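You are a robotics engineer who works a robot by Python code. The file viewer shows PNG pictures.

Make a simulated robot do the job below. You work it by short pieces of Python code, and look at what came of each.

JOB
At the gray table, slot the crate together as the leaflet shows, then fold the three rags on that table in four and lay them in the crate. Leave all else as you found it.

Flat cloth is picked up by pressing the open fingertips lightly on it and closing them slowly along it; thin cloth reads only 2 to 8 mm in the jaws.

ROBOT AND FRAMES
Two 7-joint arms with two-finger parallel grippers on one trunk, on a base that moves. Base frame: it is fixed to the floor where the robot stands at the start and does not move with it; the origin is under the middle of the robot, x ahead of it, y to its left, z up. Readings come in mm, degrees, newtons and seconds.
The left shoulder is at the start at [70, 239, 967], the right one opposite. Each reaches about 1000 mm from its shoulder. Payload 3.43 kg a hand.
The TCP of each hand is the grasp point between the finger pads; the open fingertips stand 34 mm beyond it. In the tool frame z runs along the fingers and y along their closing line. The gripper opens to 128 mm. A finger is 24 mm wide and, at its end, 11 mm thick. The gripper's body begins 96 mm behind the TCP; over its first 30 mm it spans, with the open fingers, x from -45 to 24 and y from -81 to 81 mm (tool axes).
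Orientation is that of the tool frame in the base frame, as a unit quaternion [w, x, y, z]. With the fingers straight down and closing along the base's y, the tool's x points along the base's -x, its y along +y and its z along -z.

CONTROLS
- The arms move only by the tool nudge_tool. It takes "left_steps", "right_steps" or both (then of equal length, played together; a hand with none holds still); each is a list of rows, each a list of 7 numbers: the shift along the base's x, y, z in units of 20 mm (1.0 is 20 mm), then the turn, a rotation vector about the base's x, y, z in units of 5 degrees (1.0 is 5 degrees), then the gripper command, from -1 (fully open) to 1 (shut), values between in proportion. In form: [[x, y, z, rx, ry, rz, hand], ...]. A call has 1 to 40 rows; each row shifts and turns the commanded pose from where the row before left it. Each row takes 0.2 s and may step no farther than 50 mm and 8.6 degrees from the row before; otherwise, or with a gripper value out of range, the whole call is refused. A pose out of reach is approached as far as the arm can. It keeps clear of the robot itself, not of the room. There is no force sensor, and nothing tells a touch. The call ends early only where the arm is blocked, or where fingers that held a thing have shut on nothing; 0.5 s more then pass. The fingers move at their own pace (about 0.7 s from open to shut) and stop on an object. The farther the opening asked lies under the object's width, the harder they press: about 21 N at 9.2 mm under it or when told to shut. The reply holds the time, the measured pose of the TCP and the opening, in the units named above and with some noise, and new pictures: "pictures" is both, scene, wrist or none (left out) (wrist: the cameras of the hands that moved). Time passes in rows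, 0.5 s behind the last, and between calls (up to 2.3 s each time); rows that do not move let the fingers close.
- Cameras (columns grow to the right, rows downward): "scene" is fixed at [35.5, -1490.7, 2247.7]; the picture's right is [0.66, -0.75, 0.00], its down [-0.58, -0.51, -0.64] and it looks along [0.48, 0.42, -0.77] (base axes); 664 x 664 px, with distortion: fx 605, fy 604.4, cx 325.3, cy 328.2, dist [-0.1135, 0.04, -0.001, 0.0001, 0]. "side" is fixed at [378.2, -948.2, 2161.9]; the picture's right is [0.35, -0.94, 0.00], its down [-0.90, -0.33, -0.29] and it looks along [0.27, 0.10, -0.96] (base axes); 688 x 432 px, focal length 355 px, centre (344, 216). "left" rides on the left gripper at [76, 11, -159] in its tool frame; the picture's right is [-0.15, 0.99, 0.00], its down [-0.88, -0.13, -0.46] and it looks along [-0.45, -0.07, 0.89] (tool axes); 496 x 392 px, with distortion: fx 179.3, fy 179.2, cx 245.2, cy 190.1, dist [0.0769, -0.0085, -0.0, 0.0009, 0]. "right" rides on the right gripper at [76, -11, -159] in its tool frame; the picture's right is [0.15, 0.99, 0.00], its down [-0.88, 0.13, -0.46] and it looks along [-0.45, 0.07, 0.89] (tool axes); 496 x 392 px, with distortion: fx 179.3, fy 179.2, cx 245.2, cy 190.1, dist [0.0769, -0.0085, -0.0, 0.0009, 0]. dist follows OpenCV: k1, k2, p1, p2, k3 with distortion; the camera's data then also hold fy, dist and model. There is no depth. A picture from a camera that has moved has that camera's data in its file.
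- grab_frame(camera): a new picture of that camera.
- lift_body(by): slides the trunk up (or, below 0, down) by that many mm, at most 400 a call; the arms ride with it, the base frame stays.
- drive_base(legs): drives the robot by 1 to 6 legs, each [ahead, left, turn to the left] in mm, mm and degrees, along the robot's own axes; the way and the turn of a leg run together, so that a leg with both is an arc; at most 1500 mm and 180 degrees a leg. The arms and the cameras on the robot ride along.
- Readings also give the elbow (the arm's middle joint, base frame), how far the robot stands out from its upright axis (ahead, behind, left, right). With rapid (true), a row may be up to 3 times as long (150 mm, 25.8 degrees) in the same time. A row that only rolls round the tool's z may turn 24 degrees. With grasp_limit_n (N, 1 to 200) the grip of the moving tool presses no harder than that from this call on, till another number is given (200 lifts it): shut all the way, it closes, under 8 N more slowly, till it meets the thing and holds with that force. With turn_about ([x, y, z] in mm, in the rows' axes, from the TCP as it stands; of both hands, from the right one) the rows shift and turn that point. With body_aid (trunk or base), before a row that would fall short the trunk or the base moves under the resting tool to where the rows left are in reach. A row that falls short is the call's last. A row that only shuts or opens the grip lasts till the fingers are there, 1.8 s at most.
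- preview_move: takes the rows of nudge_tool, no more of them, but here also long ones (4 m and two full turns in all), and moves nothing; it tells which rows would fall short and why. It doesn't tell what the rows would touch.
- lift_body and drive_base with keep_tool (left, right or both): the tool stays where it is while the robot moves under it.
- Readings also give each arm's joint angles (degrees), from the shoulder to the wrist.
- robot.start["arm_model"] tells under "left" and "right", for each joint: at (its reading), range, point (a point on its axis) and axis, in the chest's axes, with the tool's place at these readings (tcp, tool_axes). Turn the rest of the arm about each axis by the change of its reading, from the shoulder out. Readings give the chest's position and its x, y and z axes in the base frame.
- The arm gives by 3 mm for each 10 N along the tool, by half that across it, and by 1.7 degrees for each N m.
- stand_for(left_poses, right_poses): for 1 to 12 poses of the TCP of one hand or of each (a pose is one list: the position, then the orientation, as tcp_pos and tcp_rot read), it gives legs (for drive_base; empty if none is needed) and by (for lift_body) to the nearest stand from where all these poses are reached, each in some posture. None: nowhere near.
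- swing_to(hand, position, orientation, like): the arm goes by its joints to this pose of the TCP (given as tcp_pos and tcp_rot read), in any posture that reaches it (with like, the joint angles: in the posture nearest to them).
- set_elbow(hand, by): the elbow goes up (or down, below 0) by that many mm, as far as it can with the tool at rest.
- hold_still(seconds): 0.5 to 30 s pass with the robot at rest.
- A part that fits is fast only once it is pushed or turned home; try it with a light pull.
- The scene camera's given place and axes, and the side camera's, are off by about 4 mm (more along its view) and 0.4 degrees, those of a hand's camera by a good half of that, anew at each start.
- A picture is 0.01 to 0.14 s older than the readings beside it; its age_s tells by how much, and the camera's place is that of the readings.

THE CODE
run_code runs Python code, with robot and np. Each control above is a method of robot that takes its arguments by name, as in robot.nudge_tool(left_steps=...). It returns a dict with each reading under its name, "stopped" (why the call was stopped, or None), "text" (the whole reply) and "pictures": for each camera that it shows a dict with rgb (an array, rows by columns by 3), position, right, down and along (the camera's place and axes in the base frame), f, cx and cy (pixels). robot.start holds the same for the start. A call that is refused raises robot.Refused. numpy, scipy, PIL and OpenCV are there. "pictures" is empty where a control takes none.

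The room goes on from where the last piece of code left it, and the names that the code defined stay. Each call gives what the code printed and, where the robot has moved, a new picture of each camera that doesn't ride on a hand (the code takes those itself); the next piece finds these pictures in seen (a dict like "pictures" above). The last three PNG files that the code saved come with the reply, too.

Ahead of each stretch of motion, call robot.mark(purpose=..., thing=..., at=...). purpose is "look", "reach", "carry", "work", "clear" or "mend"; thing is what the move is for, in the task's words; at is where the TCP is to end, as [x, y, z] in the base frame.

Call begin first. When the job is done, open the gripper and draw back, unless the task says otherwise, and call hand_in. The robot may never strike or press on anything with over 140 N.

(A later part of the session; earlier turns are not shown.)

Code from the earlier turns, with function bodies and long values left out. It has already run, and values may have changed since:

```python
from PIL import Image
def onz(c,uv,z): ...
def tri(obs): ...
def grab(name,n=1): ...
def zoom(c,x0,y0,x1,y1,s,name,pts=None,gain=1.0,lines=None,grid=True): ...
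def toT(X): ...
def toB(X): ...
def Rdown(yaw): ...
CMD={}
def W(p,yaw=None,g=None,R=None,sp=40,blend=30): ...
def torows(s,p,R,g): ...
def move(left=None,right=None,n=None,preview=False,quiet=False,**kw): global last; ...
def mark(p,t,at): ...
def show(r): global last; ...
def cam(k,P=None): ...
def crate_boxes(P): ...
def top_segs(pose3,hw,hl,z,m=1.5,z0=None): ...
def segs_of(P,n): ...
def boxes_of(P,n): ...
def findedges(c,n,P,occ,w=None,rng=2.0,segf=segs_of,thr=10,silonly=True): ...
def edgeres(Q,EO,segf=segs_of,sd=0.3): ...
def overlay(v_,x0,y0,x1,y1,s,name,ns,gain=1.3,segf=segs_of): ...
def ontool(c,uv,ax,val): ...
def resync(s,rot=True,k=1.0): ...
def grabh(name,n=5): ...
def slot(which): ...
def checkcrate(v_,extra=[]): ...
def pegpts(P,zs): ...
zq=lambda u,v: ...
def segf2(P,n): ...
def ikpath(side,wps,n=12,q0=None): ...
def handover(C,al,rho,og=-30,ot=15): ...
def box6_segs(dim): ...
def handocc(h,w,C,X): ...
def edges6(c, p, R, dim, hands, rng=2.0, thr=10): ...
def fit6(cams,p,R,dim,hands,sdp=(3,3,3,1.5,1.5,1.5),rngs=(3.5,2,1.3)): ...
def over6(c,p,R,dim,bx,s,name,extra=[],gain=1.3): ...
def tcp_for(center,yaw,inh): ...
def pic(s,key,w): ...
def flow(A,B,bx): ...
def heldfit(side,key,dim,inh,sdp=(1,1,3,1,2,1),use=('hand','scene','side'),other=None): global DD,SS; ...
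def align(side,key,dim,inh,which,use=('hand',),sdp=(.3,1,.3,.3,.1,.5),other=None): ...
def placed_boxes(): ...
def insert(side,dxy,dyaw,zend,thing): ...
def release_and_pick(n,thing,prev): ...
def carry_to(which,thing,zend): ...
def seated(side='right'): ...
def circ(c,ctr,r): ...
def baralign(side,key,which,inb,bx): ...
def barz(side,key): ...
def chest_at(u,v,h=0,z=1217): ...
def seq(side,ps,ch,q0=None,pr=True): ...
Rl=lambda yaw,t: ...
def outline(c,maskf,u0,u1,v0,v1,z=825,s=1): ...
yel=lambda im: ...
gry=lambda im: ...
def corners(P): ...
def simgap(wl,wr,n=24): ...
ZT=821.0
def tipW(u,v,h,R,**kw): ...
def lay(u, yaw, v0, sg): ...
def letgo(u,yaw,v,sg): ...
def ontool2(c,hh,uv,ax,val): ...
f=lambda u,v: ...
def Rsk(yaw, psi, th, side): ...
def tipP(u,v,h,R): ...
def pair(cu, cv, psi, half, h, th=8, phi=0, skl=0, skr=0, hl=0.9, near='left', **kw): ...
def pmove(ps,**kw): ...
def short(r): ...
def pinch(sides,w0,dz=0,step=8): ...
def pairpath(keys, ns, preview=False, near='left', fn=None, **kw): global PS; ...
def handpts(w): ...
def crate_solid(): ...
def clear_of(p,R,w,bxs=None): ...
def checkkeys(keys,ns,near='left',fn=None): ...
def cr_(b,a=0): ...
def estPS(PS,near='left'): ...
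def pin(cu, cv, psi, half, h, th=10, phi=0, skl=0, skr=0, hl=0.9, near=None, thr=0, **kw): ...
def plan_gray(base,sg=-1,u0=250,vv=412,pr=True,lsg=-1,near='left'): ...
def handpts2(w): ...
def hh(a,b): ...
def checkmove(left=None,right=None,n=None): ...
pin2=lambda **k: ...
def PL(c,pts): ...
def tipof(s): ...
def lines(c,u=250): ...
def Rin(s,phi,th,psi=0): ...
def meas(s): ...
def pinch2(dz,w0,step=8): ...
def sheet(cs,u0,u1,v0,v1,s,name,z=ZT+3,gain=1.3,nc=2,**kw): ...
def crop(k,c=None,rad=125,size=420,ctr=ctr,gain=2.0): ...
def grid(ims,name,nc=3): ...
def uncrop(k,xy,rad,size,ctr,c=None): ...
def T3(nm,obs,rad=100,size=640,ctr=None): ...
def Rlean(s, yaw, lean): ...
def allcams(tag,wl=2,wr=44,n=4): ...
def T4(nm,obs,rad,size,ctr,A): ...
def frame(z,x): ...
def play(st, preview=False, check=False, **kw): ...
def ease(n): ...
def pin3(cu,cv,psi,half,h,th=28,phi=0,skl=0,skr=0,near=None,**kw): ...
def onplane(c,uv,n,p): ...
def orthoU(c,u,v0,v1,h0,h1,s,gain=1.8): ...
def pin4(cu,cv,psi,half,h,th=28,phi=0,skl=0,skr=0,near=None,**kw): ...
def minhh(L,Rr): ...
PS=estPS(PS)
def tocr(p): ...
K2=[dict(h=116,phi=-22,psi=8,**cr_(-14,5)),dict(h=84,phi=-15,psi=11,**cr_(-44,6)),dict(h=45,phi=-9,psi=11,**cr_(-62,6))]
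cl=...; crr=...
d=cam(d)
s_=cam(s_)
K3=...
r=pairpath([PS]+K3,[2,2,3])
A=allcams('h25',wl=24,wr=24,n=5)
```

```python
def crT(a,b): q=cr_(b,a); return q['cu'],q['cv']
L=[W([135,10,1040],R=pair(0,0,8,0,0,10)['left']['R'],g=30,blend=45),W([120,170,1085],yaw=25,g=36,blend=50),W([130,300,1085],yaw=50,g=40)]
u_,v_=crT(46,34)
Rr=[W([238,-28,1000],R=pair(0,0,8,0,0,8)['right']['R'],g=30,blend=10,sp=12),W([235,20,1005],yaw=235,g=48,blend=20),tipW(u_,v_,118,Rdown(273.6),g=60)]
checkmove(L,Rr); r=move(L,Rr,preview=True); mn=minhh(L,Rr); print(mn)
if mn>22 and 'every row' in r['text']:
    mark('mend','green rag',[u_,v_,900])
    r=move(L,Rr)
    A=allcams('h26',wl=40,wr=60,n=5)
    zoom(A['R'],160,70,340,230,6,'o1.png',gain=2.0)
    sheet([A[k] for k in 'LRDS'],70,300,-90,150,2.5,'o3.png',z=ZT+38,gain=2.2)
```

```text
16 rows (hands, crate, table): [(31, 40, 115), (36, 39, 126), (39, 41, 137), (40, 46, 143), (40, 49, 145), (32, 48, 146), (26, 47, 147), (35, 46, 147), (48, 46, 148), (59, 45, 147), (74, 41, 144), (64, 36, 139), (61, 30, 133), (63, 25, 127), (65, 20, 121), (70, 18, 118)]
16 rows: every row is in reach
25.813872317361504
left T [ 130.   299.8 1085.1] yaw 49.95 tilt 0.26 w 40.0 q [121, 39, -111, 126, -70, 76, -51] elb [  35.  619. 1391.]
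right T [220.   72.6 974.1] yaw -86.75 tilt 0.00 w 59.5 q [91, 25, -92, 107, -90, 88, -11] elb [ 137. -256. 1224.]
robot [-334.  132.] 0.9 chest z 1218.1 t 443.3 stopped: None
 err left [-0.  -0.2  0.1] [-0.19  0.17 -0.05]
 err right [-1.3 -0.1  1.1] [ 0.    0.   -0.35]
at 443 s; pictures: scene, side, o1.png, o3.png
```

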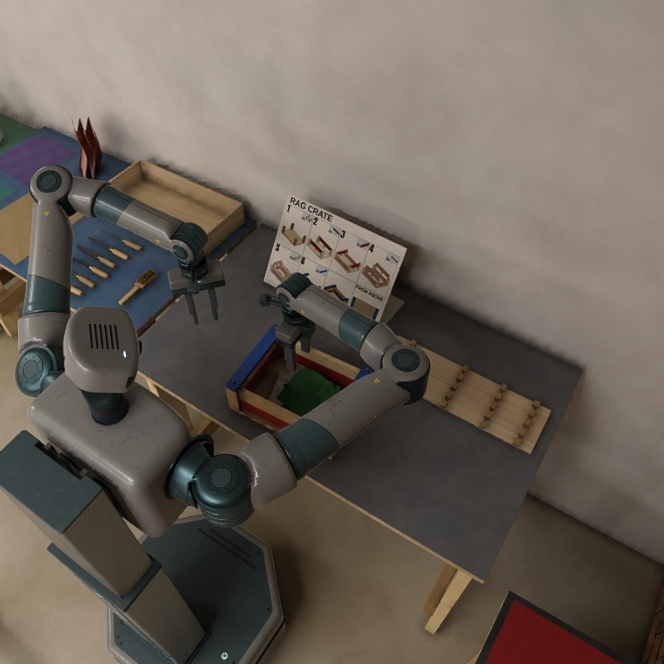

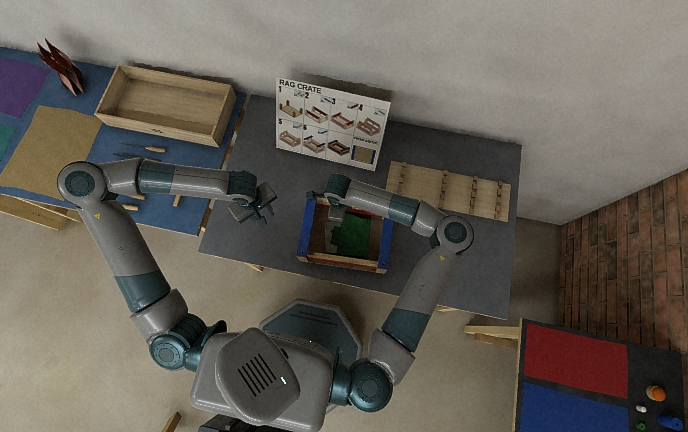

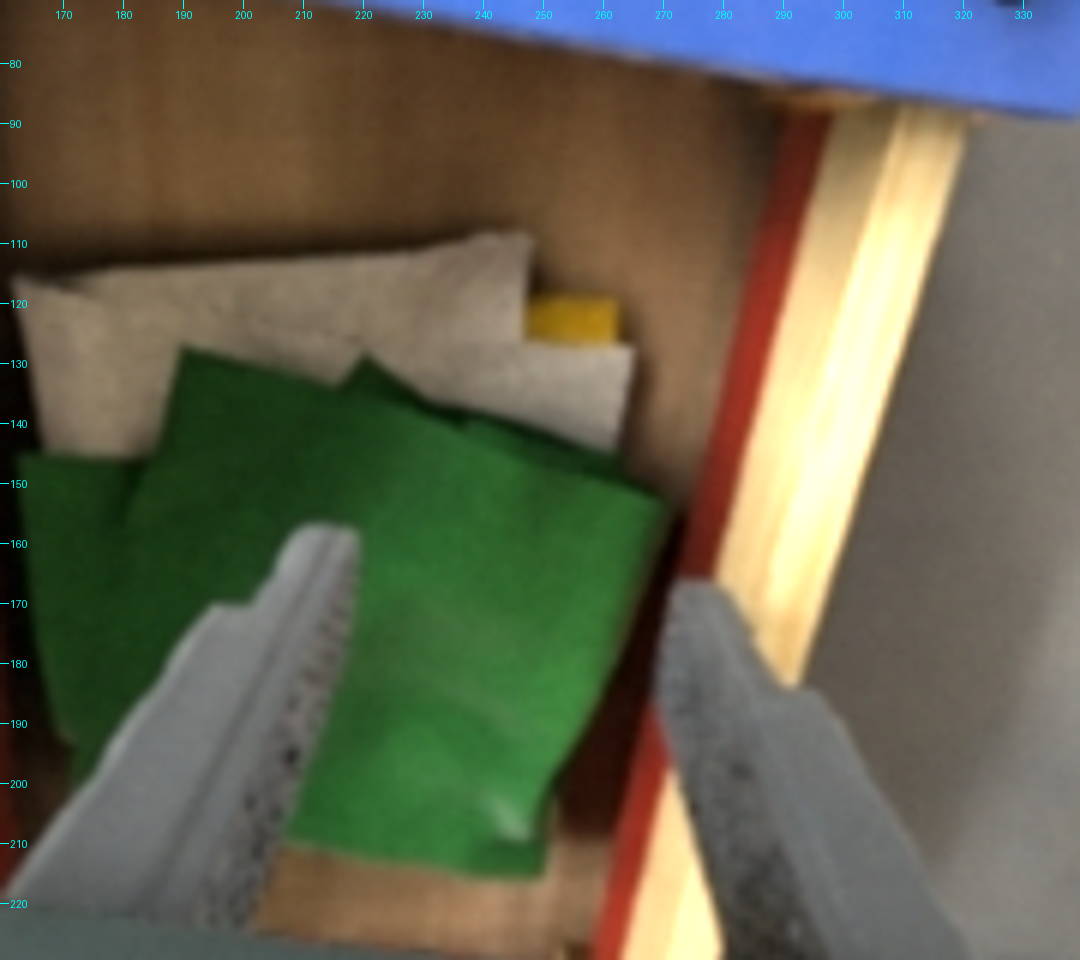

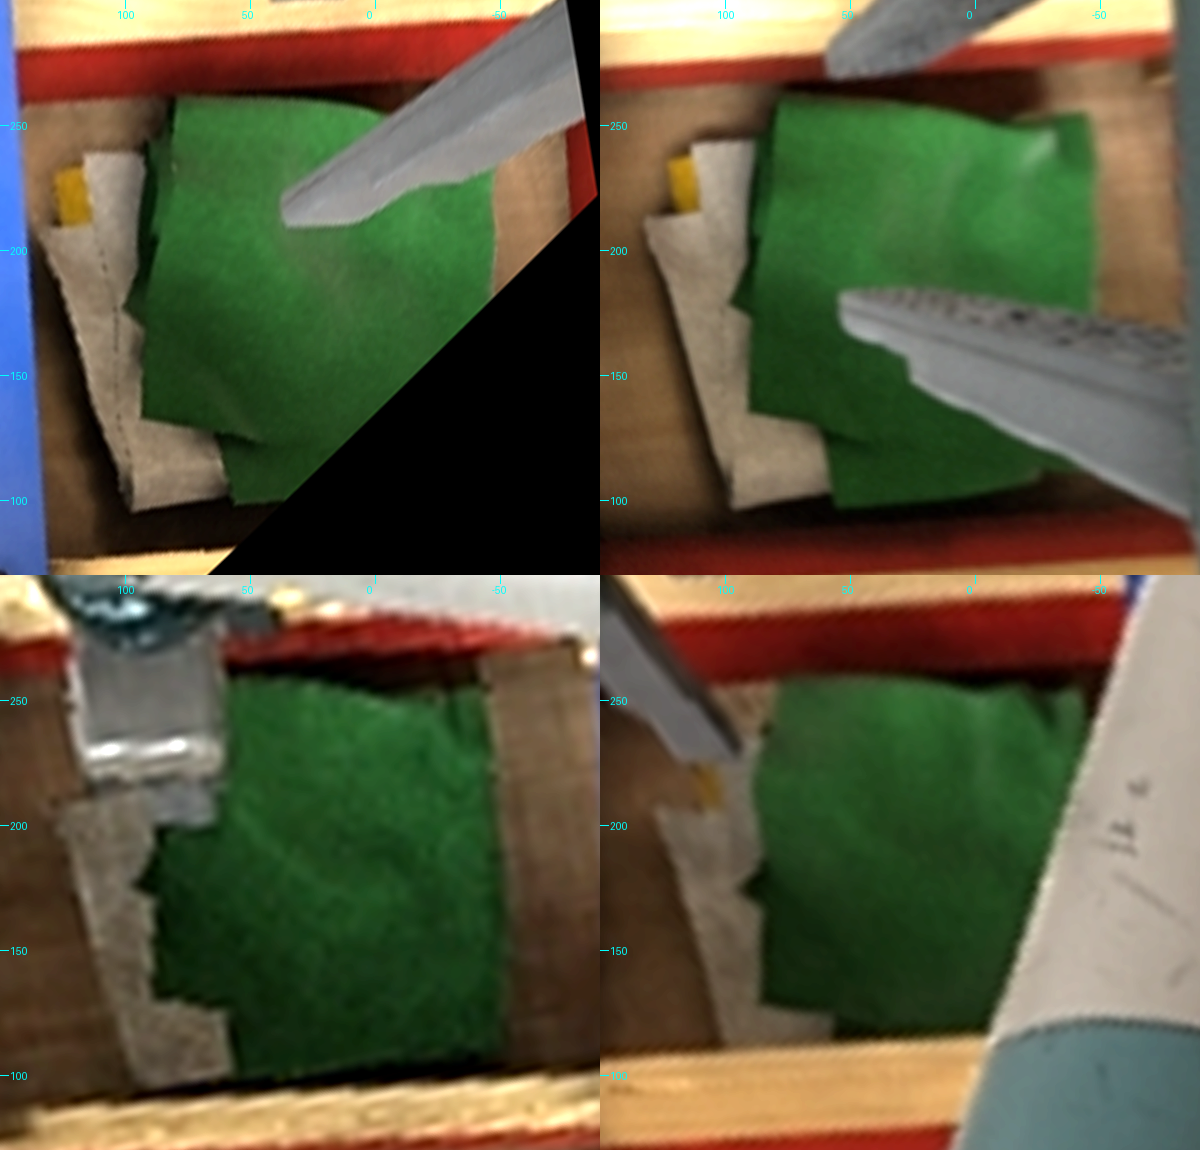

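```python
Rz0=Rdown(363.6); u_,v_=crT(6,-77)
Rr=[tipW(205,20,128,Rdown(315),g=46,sp=20,blend=20),tipW(u_+1,v_+6,100,Rdown(358),g=34,sp=20,blend=15),tipW(u_+1,v_,52,Rz0,g=34,sp=22,blend=0),tipW(u_+1,v_,31,Rz0,g=34,sp=8)]
checkmove(right=Rr); r=move(right=Rr,preview=True)
e0=meas('right')-CMD['right']['p']
if 'every row' in r['text']:
    mark('mend','green rag',Rr[-1]['p'])
    r=move(right=Rr)
    print(e0.round(2),(meas('right')-CMD['right']['p']).round(2))
    A=allcams('h27',wl=40,wr=34,n=3)
    zoom(A['R'],170,110,340,240,6,'o1.png',gain=2.0)
    sheet([A[k] for k in 'LRDS'],70,300,-110,130,2.5,'o3.png',z=ZT+38,gain=2.2)
```

```text
18 rows (hands, crate, table): [(76, 20, 119), (86, 23, 121), (92, 28, 122), (97, 32, 124), (106, 37, 125), (119, 42, 125), (125, 46, 124), (135, 50, 120), (149, 52, 116), (166, 43, 111), (186, 36, 106), (195, 30, 101), (202, 24, 86), (206, 16, 66), (210, 15, 49), (211, 15, 42), (212, 15, 34), (213, 15, 31)]
18 rows: every row is in reach
left T [ 130.   299.5 1085.2] yaw 49.95 tilt 0.26 w 40.0 q [121, 39, -111, 126, -70, 76, -51] elb [  35.  619. 1390.]
right T [187.9 -40.6 886.7] yaw 3.51 tilt 0.32 w 34.4 q [84, 40, -97, 116, -99, 82, -106] elb [  81. -359. 1177.]
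robot [-334.  132.] 0.9 chest z 1217.5 t 447.3 stopped: None
 err right [-1.3 -0.   0.7] [ 0.24  0.22 -0.09]
[-1.26 -0.25  1.06] [-1.88 -1.3   0.68]
at 447 s; pictures: scene, side, o1.png, o3.png
```

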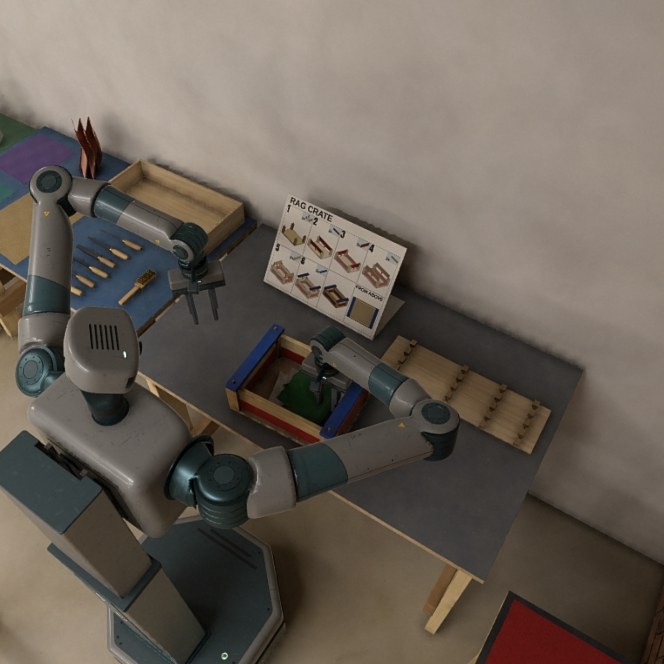

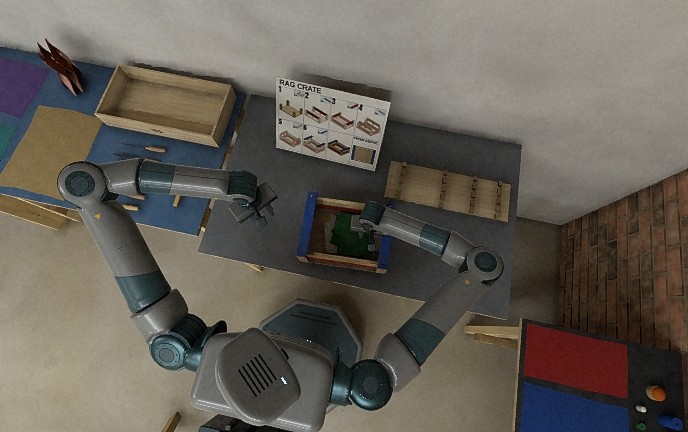

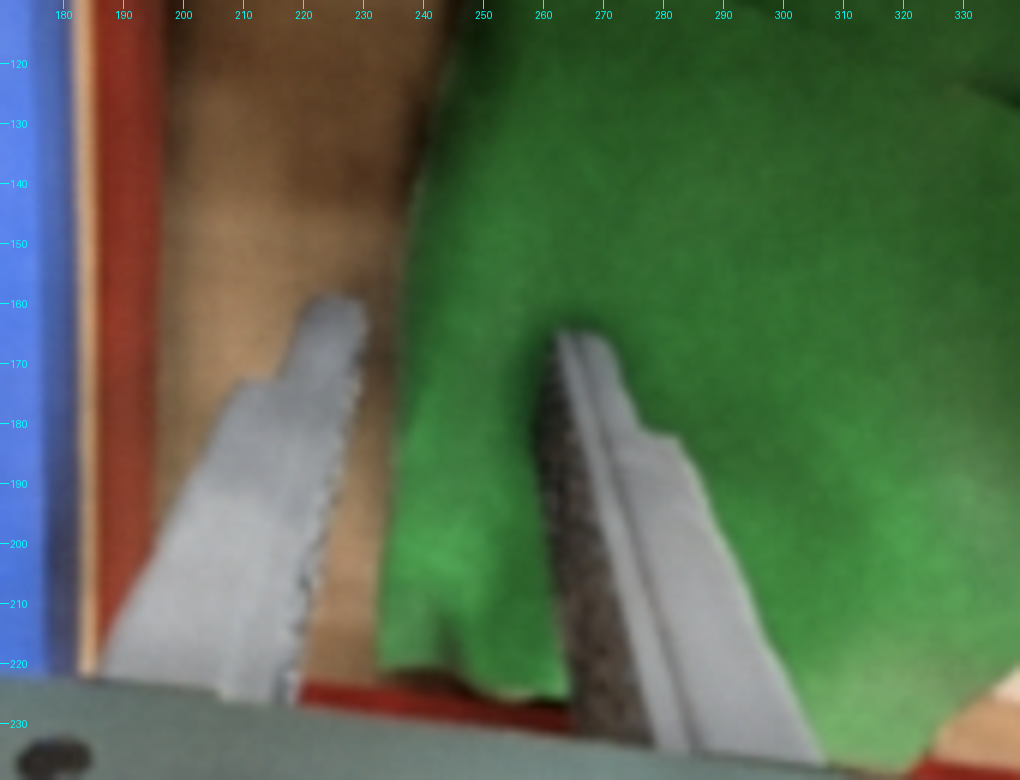

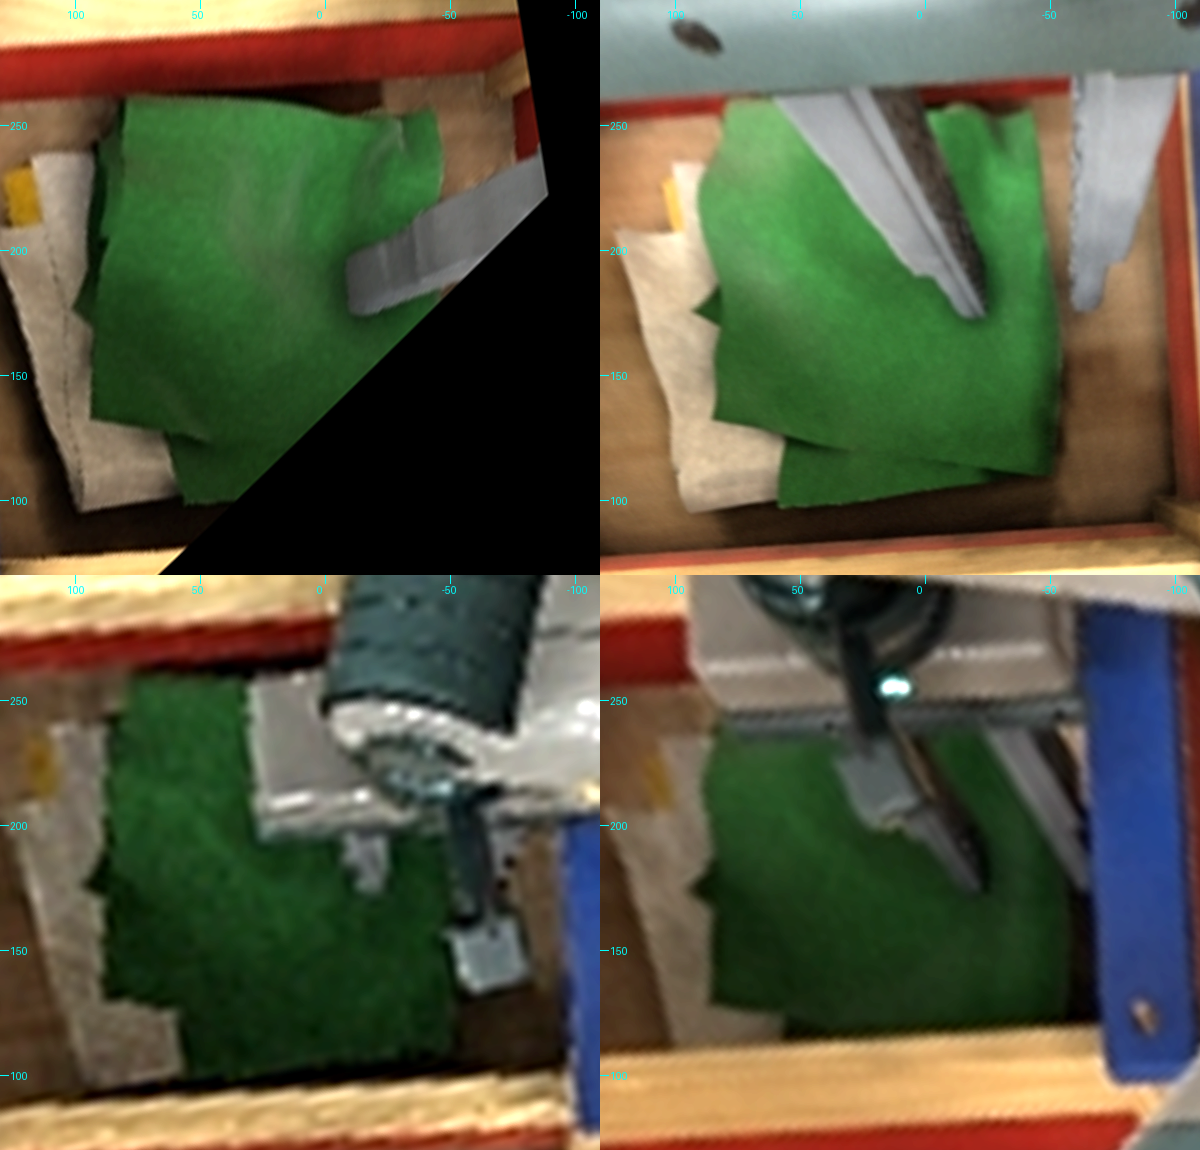

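```python
A=allcams('z0',40,34,4)
sheet([A['S'],A['D'],A['R'],A['L']],20,340,-140,220,1.5,'a.png',z=ZT+40)
Image.fromarray(np.clip(A['R']['rgb']*1.5,0,255).astype(np.uint8)).resize((992,784),Image.BICUBIC).save('b.png')
```

```text
at 447 s; pictures: a.png, b.png
```

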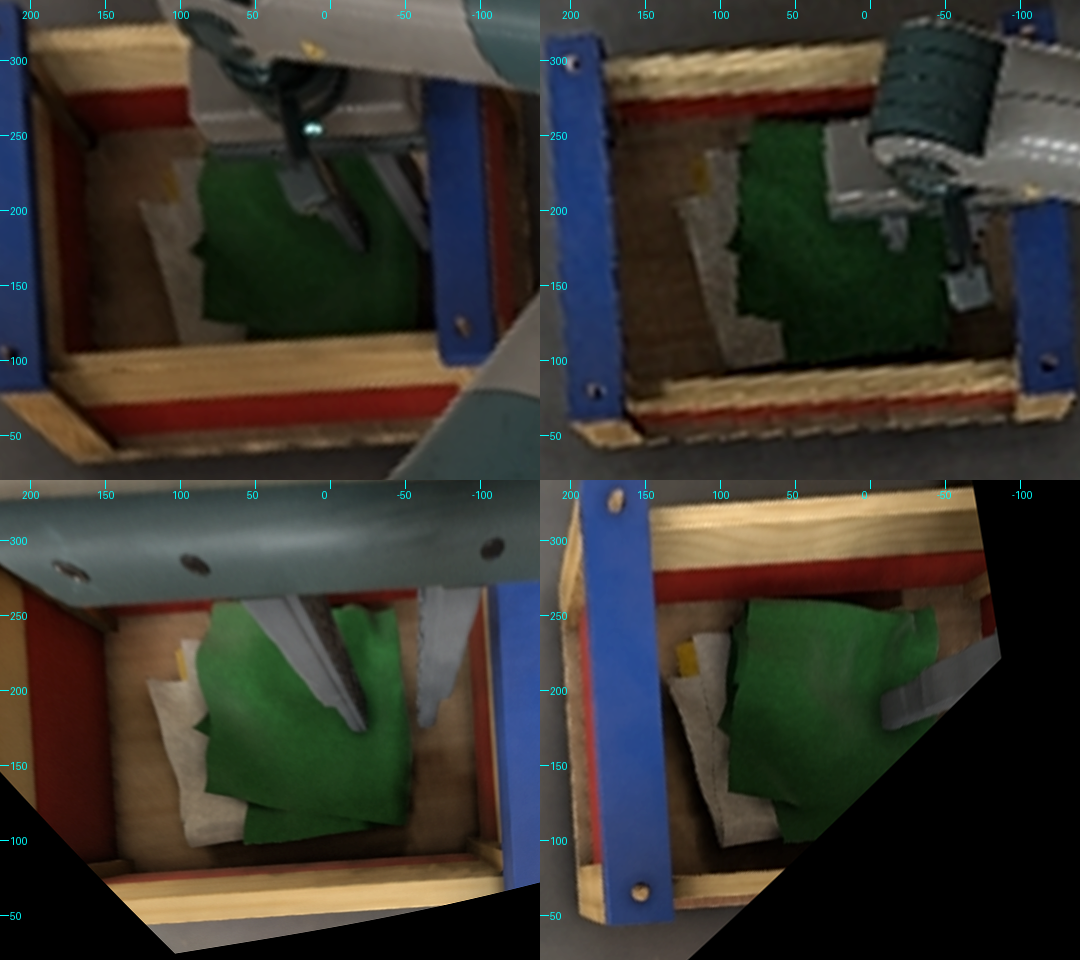

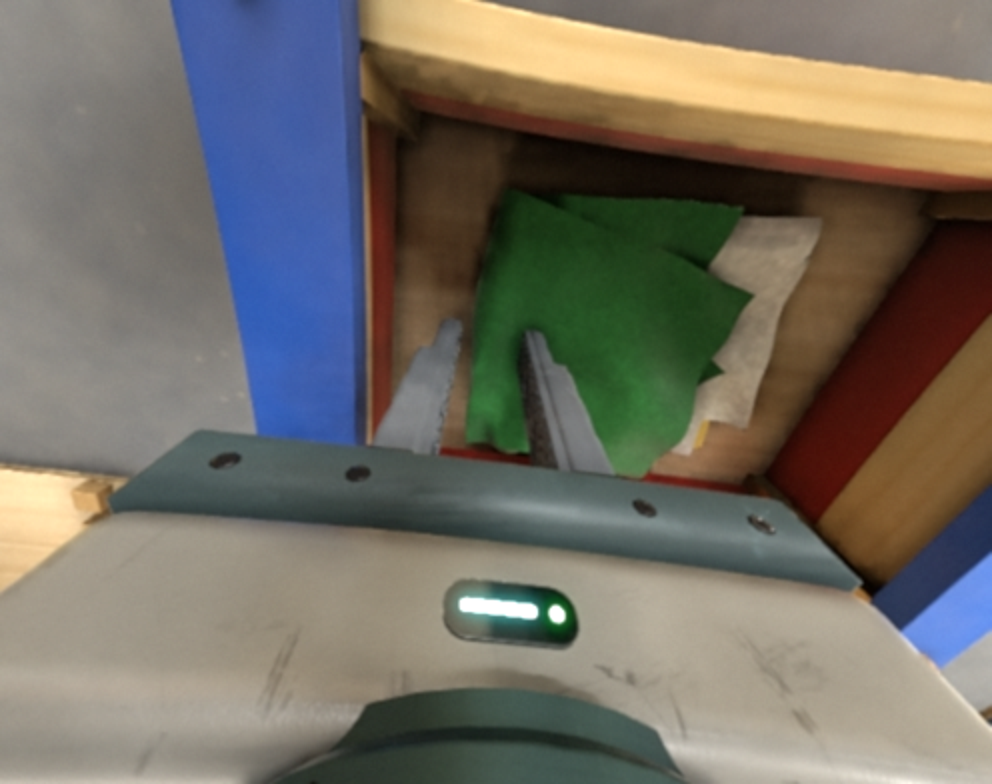

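```python
p0=CMD['right']['p'].copy(); R0=CMD['right']['R'].copy()
eb=np.array([-np.sin(np.radians(3.56)),np.cos(np.radians(3.56)),0])
mark('mend','green rag',p0+eb*11+[0,0,-3])
ps=[p0+[0,0,-3.2]]; gs=[34.]
for g,s in((26,2.6),(19,4.9),(13,6.8),(0,11),(0,11)):
    ps.append(p0+[0,0,-3.2]+eb*s); gs.append(float(g))
rows=torows('right',ps,[R0]*len(ps),gs)
r=robot.nudge_tool(right_steps=rows); CMD['right']={'p':ps[-1],'R':R0,'g':0.}
show(r); print(meas('right')-CMD['right']['p'])
A=allcams('z1',40,3,4)
sheet([A['S'],A['D'],A['R'],A['L']],20,340,-140,220,1.5,'a.png',z=ZT+35)
```

```text
left T [ 130.1  299.6 1085.1] yaw 49.95 tilt 0.26 w 40.0 q [121, 39, -111, 126, -70, 76, -51] elb [  35.  619. 1390.]
right T [187.3 -30.  883.8] yaw 3.51 tilt 0.47 w 1.9 q [84, 39, -97, 116, -99, 82, -105] elb [  86. -351. 1174.]
robot [-334.  132.] 0.9 chest z 1217.5 t 448.7 stopped: None
[-1.89736304 -1.87598181  1.06300342]
at 449 s; pictures: scene, side, a.png
```

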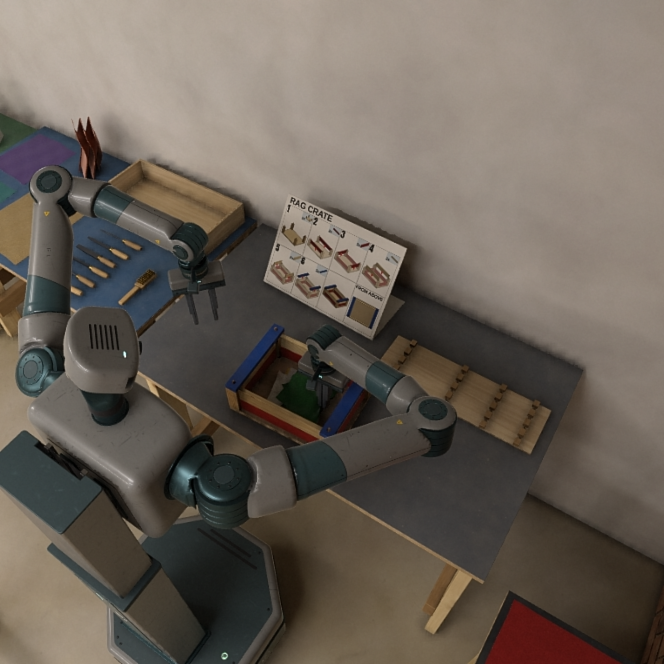

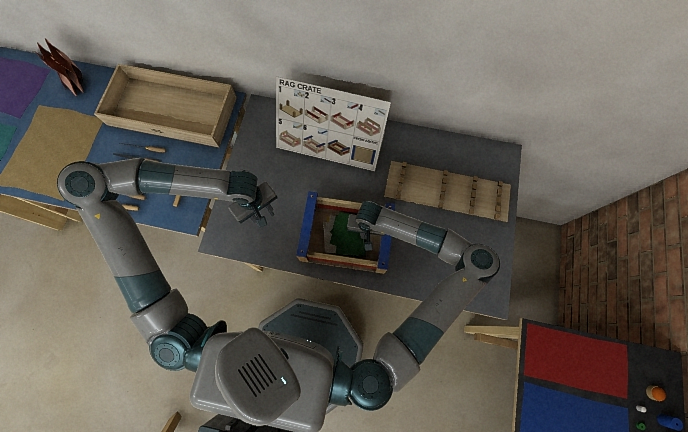

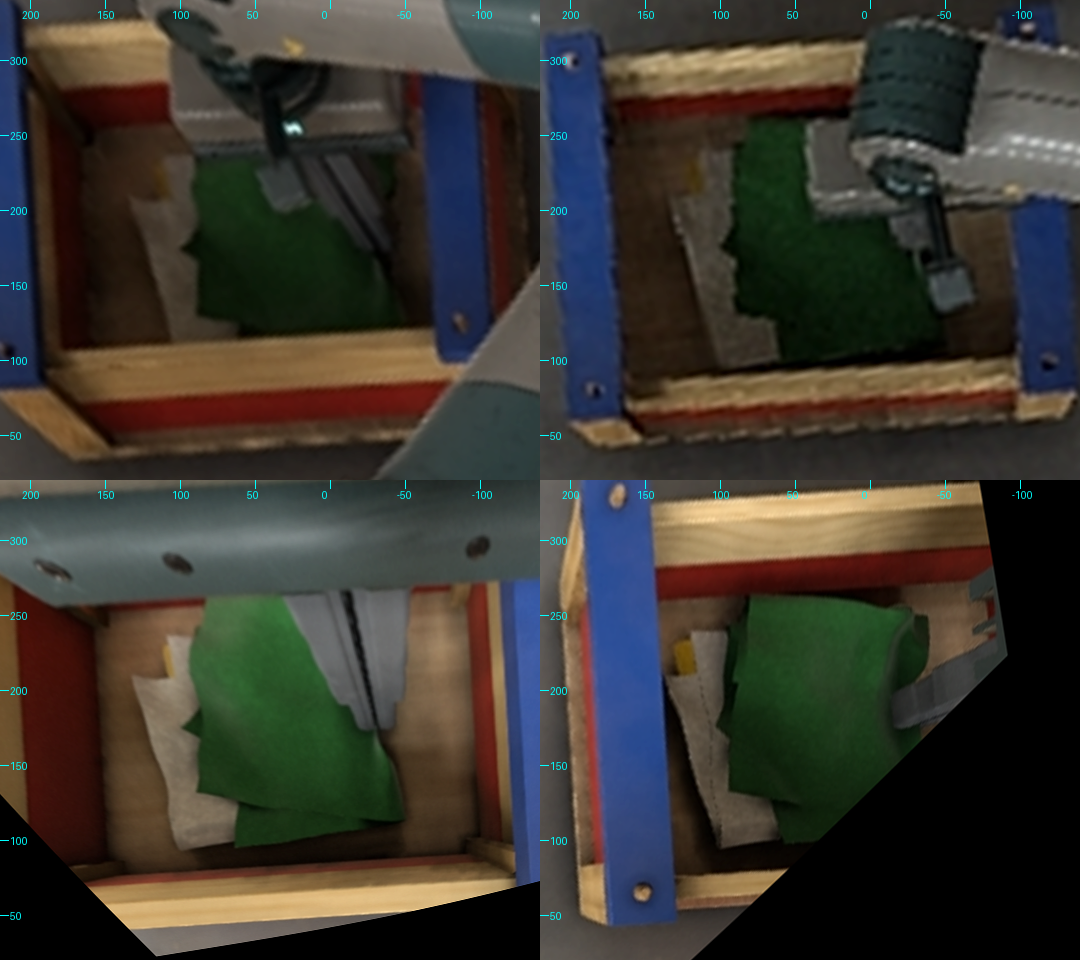

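```python
p0=CMD['right']['p'].copy()
tgt=p0+eb*18+[0,0,55]
mark('mend','green rag',tgt)
r=move(right=[W(p0+eb*4+[0,0,25],R=R0,g=0,sp=20),W(tgt,R=R0,g=0,sp=20)])
A=allcams('z2',40,3,4)
sheet([A['S'],A['D'],A['R'],A['L']],20,340,-140,220,1.5,'a.png',z=ZT+35)
```

```text
left T [ 130.1  299.7 1085.1] yaw 49.95 tilt 0.26 w 40.0 q [121, 39, -111, 126, -70, 76, -51] elb [  35.  619. 1390.]
right T [186.1 -11.9 938.1] yaw 3.51 tilt 0.51 w 1.9 q [88, 37, -94, 117, -94, 86, -103] elb [  97. -339. 1202.]
robot [-334.  132.] 0.9 chest z 1217.5 t 450.0 stopped: None
 err right [-1.3 -0.2  0.3] [ 0.25  0.45 -0.09]
at 450 s; pictures: scene, side, a.png
```

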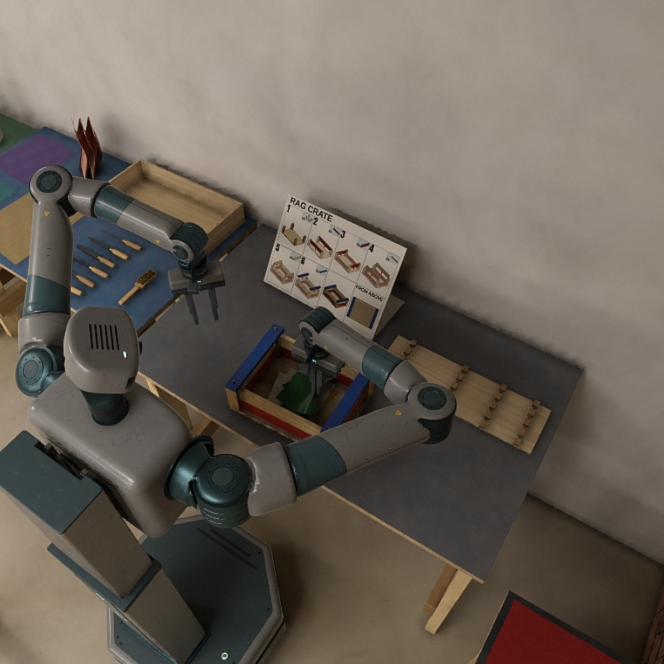

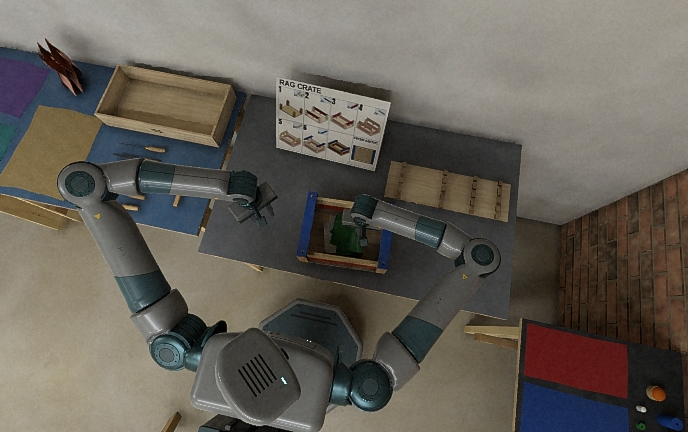

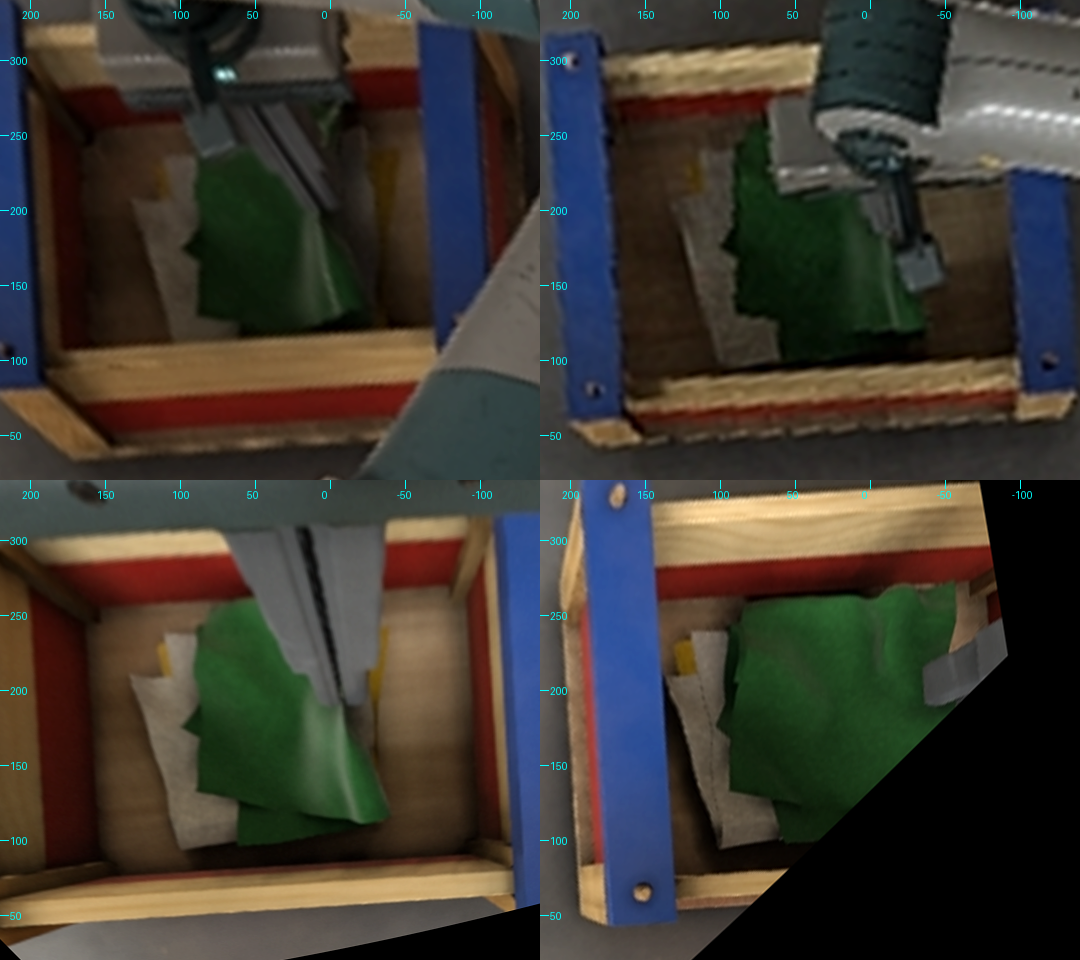

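```python
u1,v1=crT(5,-15); u2,v2=crT(0,22); u3,v3=crT(0,32)
wp=[tipW(u1,v1,140,R0,g=0,sp=28),tipW(u2,v2,185,R0,g=0,sp=28),tipW(u3,v3,235,R0,g=0,sp=30),tipW(u3,v3,320,R0,g=0,sp=36)]
checkmove(right=wp)
move(right=wp,preview=True)
```

```text
10 rows (hands, crate, table): [(173, 70, 95), (160, 81, 118), (146, 89, 140), (131, 101, 161), (115, 116, 183), (98, 126, 209), (93, 137, 230), (92, 137, 230), (92, 137, 230), (92, 137, 230)]
10 rows: every row is in reach
at 450 s; pictures: scene, side
```

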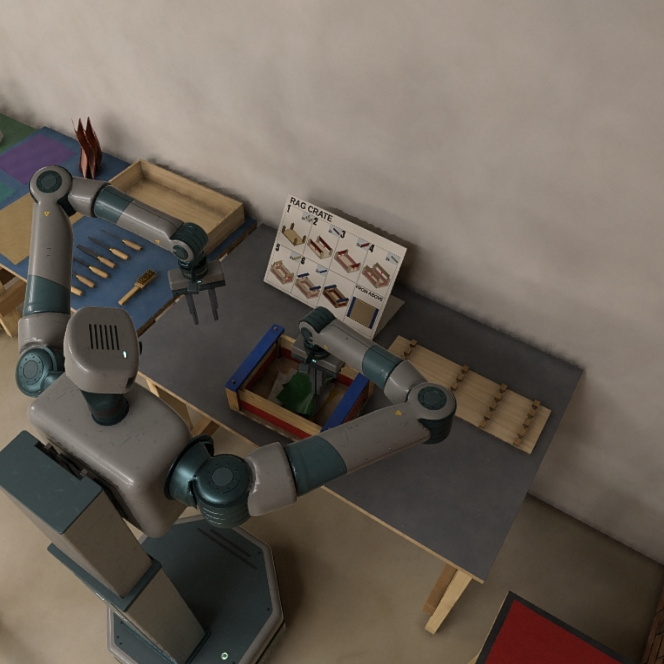

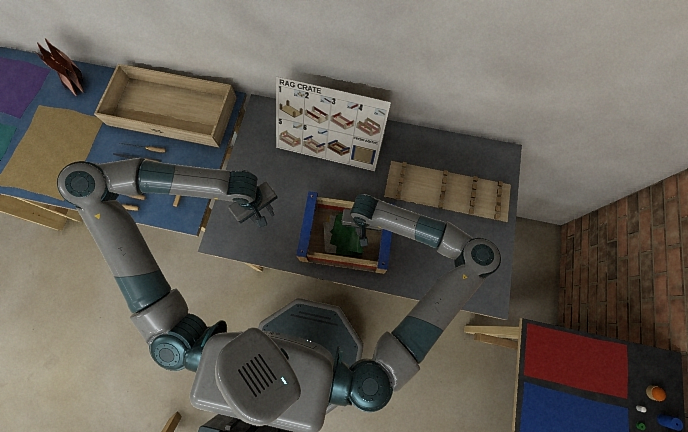

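```python
Rr=lambda y: Rdown(y)
wpR=[tipW(u1,v1,140,R0,g=0,sp=28),tipW(u2,v2,185,R0,g=0,sp=28),tipW(u3,v3,235,R0,g=0,sp=30),tipW(u3,v3,300,Rr(355),g=0,sp=34),tipW(u3+8,v3-10,345,Rr(315),g=0,sp=34),tipW(u3+15,v3-18,360,Rr(270),g=0,sp=34)]
RL=Rlean('left',90,66)
wpL=[tipW(150,320,235,Rlean('left',70,30),g=44),tipW(190,270,215,RL,g=50)]
checkmove(wpL,wpR)
r=move(wpL,wpR,preview=True)
ch=chest_at(-334,132,0.9)
q=seq('left',[(str(i),w['p'],w['R']) for i,w in enumerate(wpL)],ch)
q=seq('right',[(str(i),w['p'],w['R']) for i,w in enumerate(wpR)],ch)
```

```text
21 rows (hands, crate, table): [(176, 71, 96), (170, 81, 119), (163, 89, 142), (157, 102, 163), (148, 117, 186), (141, 129, 213), (142, 150, 227), (150, 153, 226), (160, 153, 225), (169, 152, 224), (181, 151, 222), (195, 150, 221), (209, 148, 219), (219, 144, 217), (224, 140, 214), (230, 135, 212), (237, 131, 210), (239, 126, 208), (241, 122, 206), (243, 117, 205), (244, 116, 204)]
21 rows: every row is in reach
   left 0 [111, 55, -107, 114, -53, 69, -59] err 0.0 [ -15.  710. 1308.]
   left 1 [87, 63, -98, 113, -31, 42, -76] err 0.0 [ -52.  746. 1201.]
   right 0 [92, 34, -91, 117, -88, 89, -99] err 0.0 [ 116. -310. 1235.]
   right 1 [96, 29, -89, 116, -83, 91, -96] err 0.0 [ 130. -277. 1264.]
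   right 2 [101, 27, -86, 113, -78, 94, -96] err 0.0 [ 130. -266. 1294.]
   right 3 [106, 27, -84, 110, -71, 98, -89] err 0.0 [ 122. -261. 1336.]
   right 4 [114, 27, -87, 105, -66, 97, -54] err 0.0 [ 103. -266. 1381.]
   right 5 [120, 28, -94, 103, -62, 94, -13] err 0.0 [  84. -269. 1414.]
at 450 s; pictures: scene, side
```

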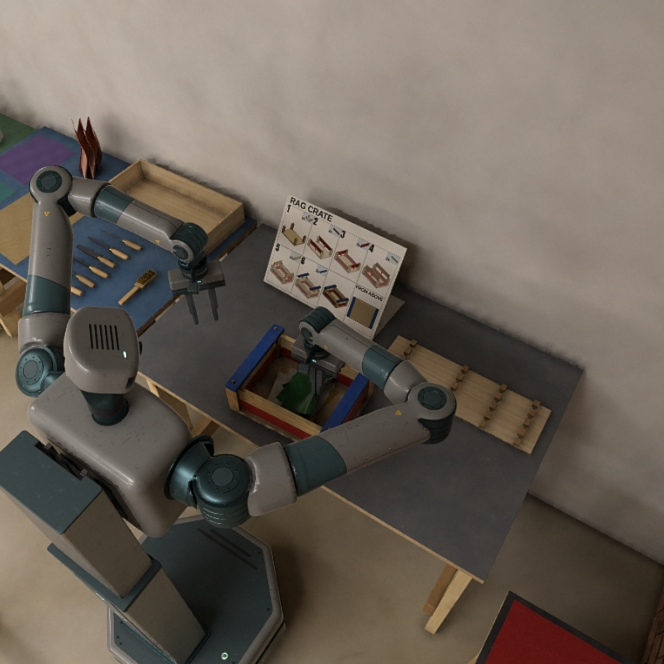

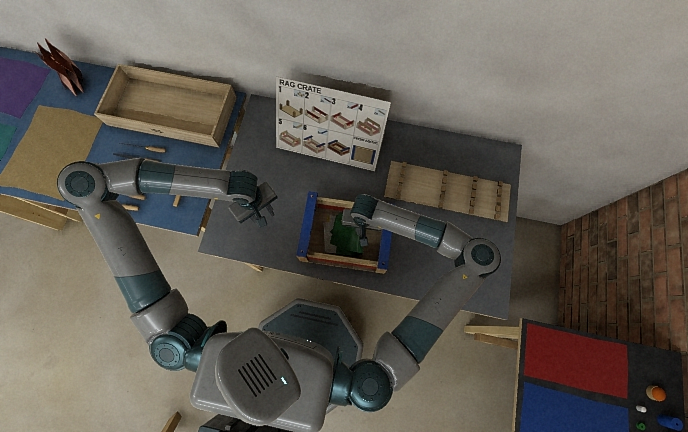

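```python
mark('mend','green rag',wpR[-1]['p'])
r=move(wpL,wpR,n=19)
A=allcams('z3',50,3,4)
c0=toB(np.array([190,55,ZT+270.]))
grid([crop(k,A[k],170,480,c0,1.6) for k in 'LRSD'],'a.png',2)
sheet([A['S'],A['D']],20,340,-140,220,1.5,'b.png',z=ZT+30)
```

```text
left T [ 189.4  301.8 1049.5] yaw 90.58 tilt 65.90 w 49.0 q [88, 64, -98, 113, -31, 42, -76] elb [ -58.  744. 1205.]
right T [ 189.2   50.9 1216.1] yaw -89.76 tilt 0.16 w 1.9 q [120, 27, -93, 103, -62, 94, -13] elb [  81. -270. 1414.]
robot [-334.  132.] 0.9 chest z 1218.6 t 454.5 stopped: None
 err left [-0.6  0.7 -0.3] [0.1  0.23 0.06]
 err right [-1.3  1.1  1.1] [ 0.16 -0.01  0.24]
at 456 s; pictures: scene, side, a.png, b.png
```

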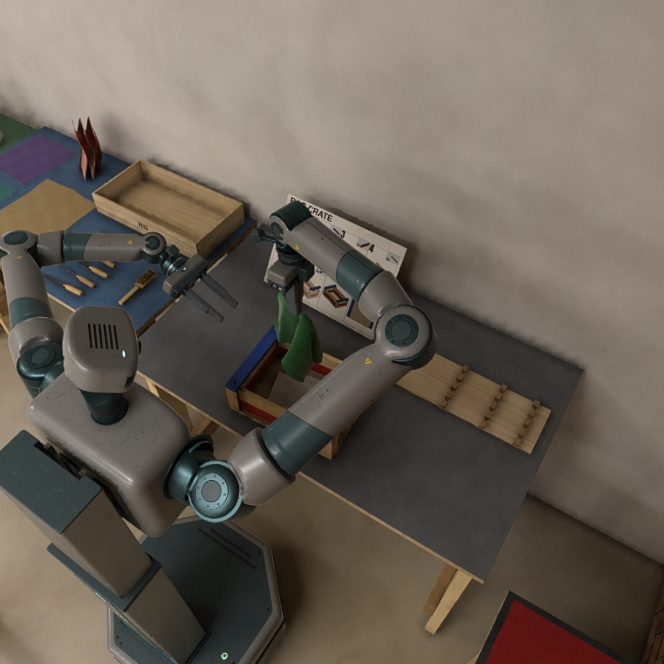

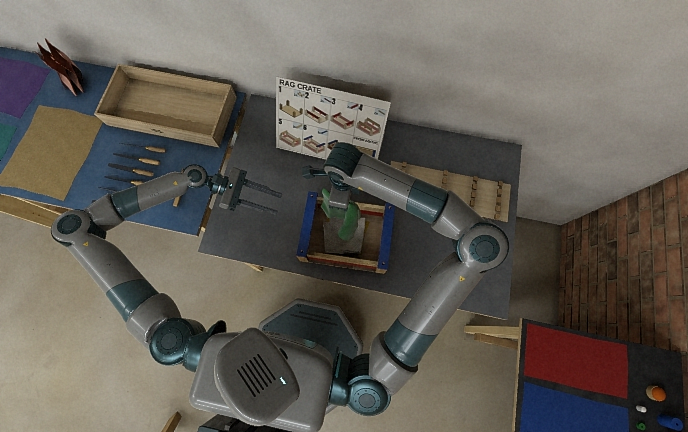

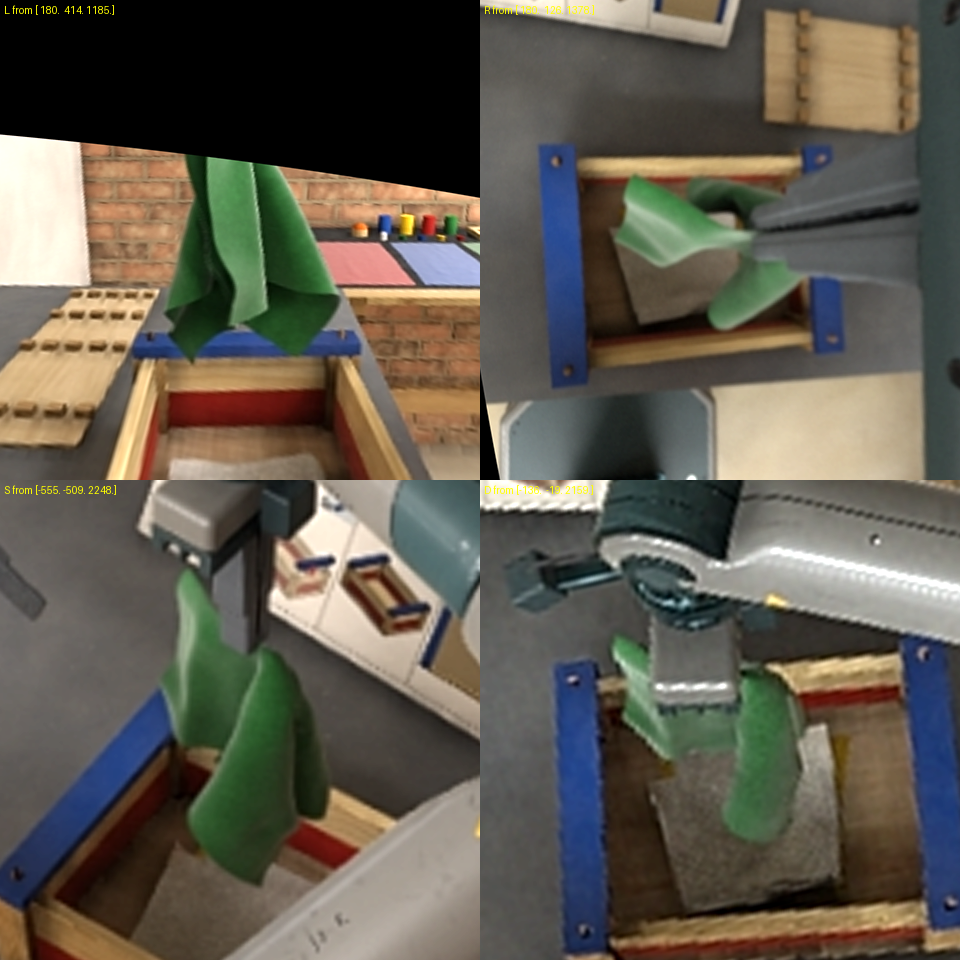

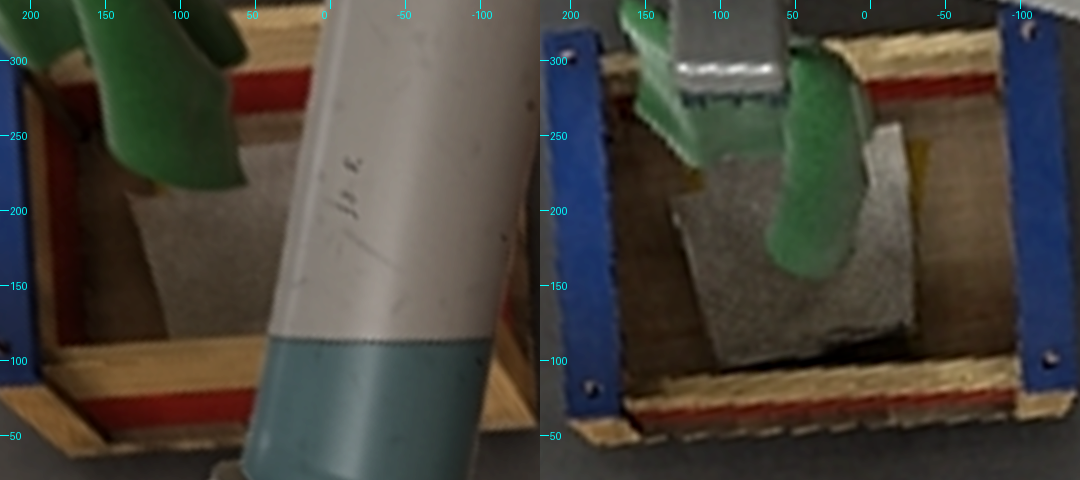

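```python
c0=toB(np.array([190,65,ZT+270.]))
A=allcams('z4',50,3,6)
grid([crop(k,A[k],170,600,c0,1.7) for k in 'LRSD'],'a.png',2)
```

```text
at 457 s; pictures: a.png
```

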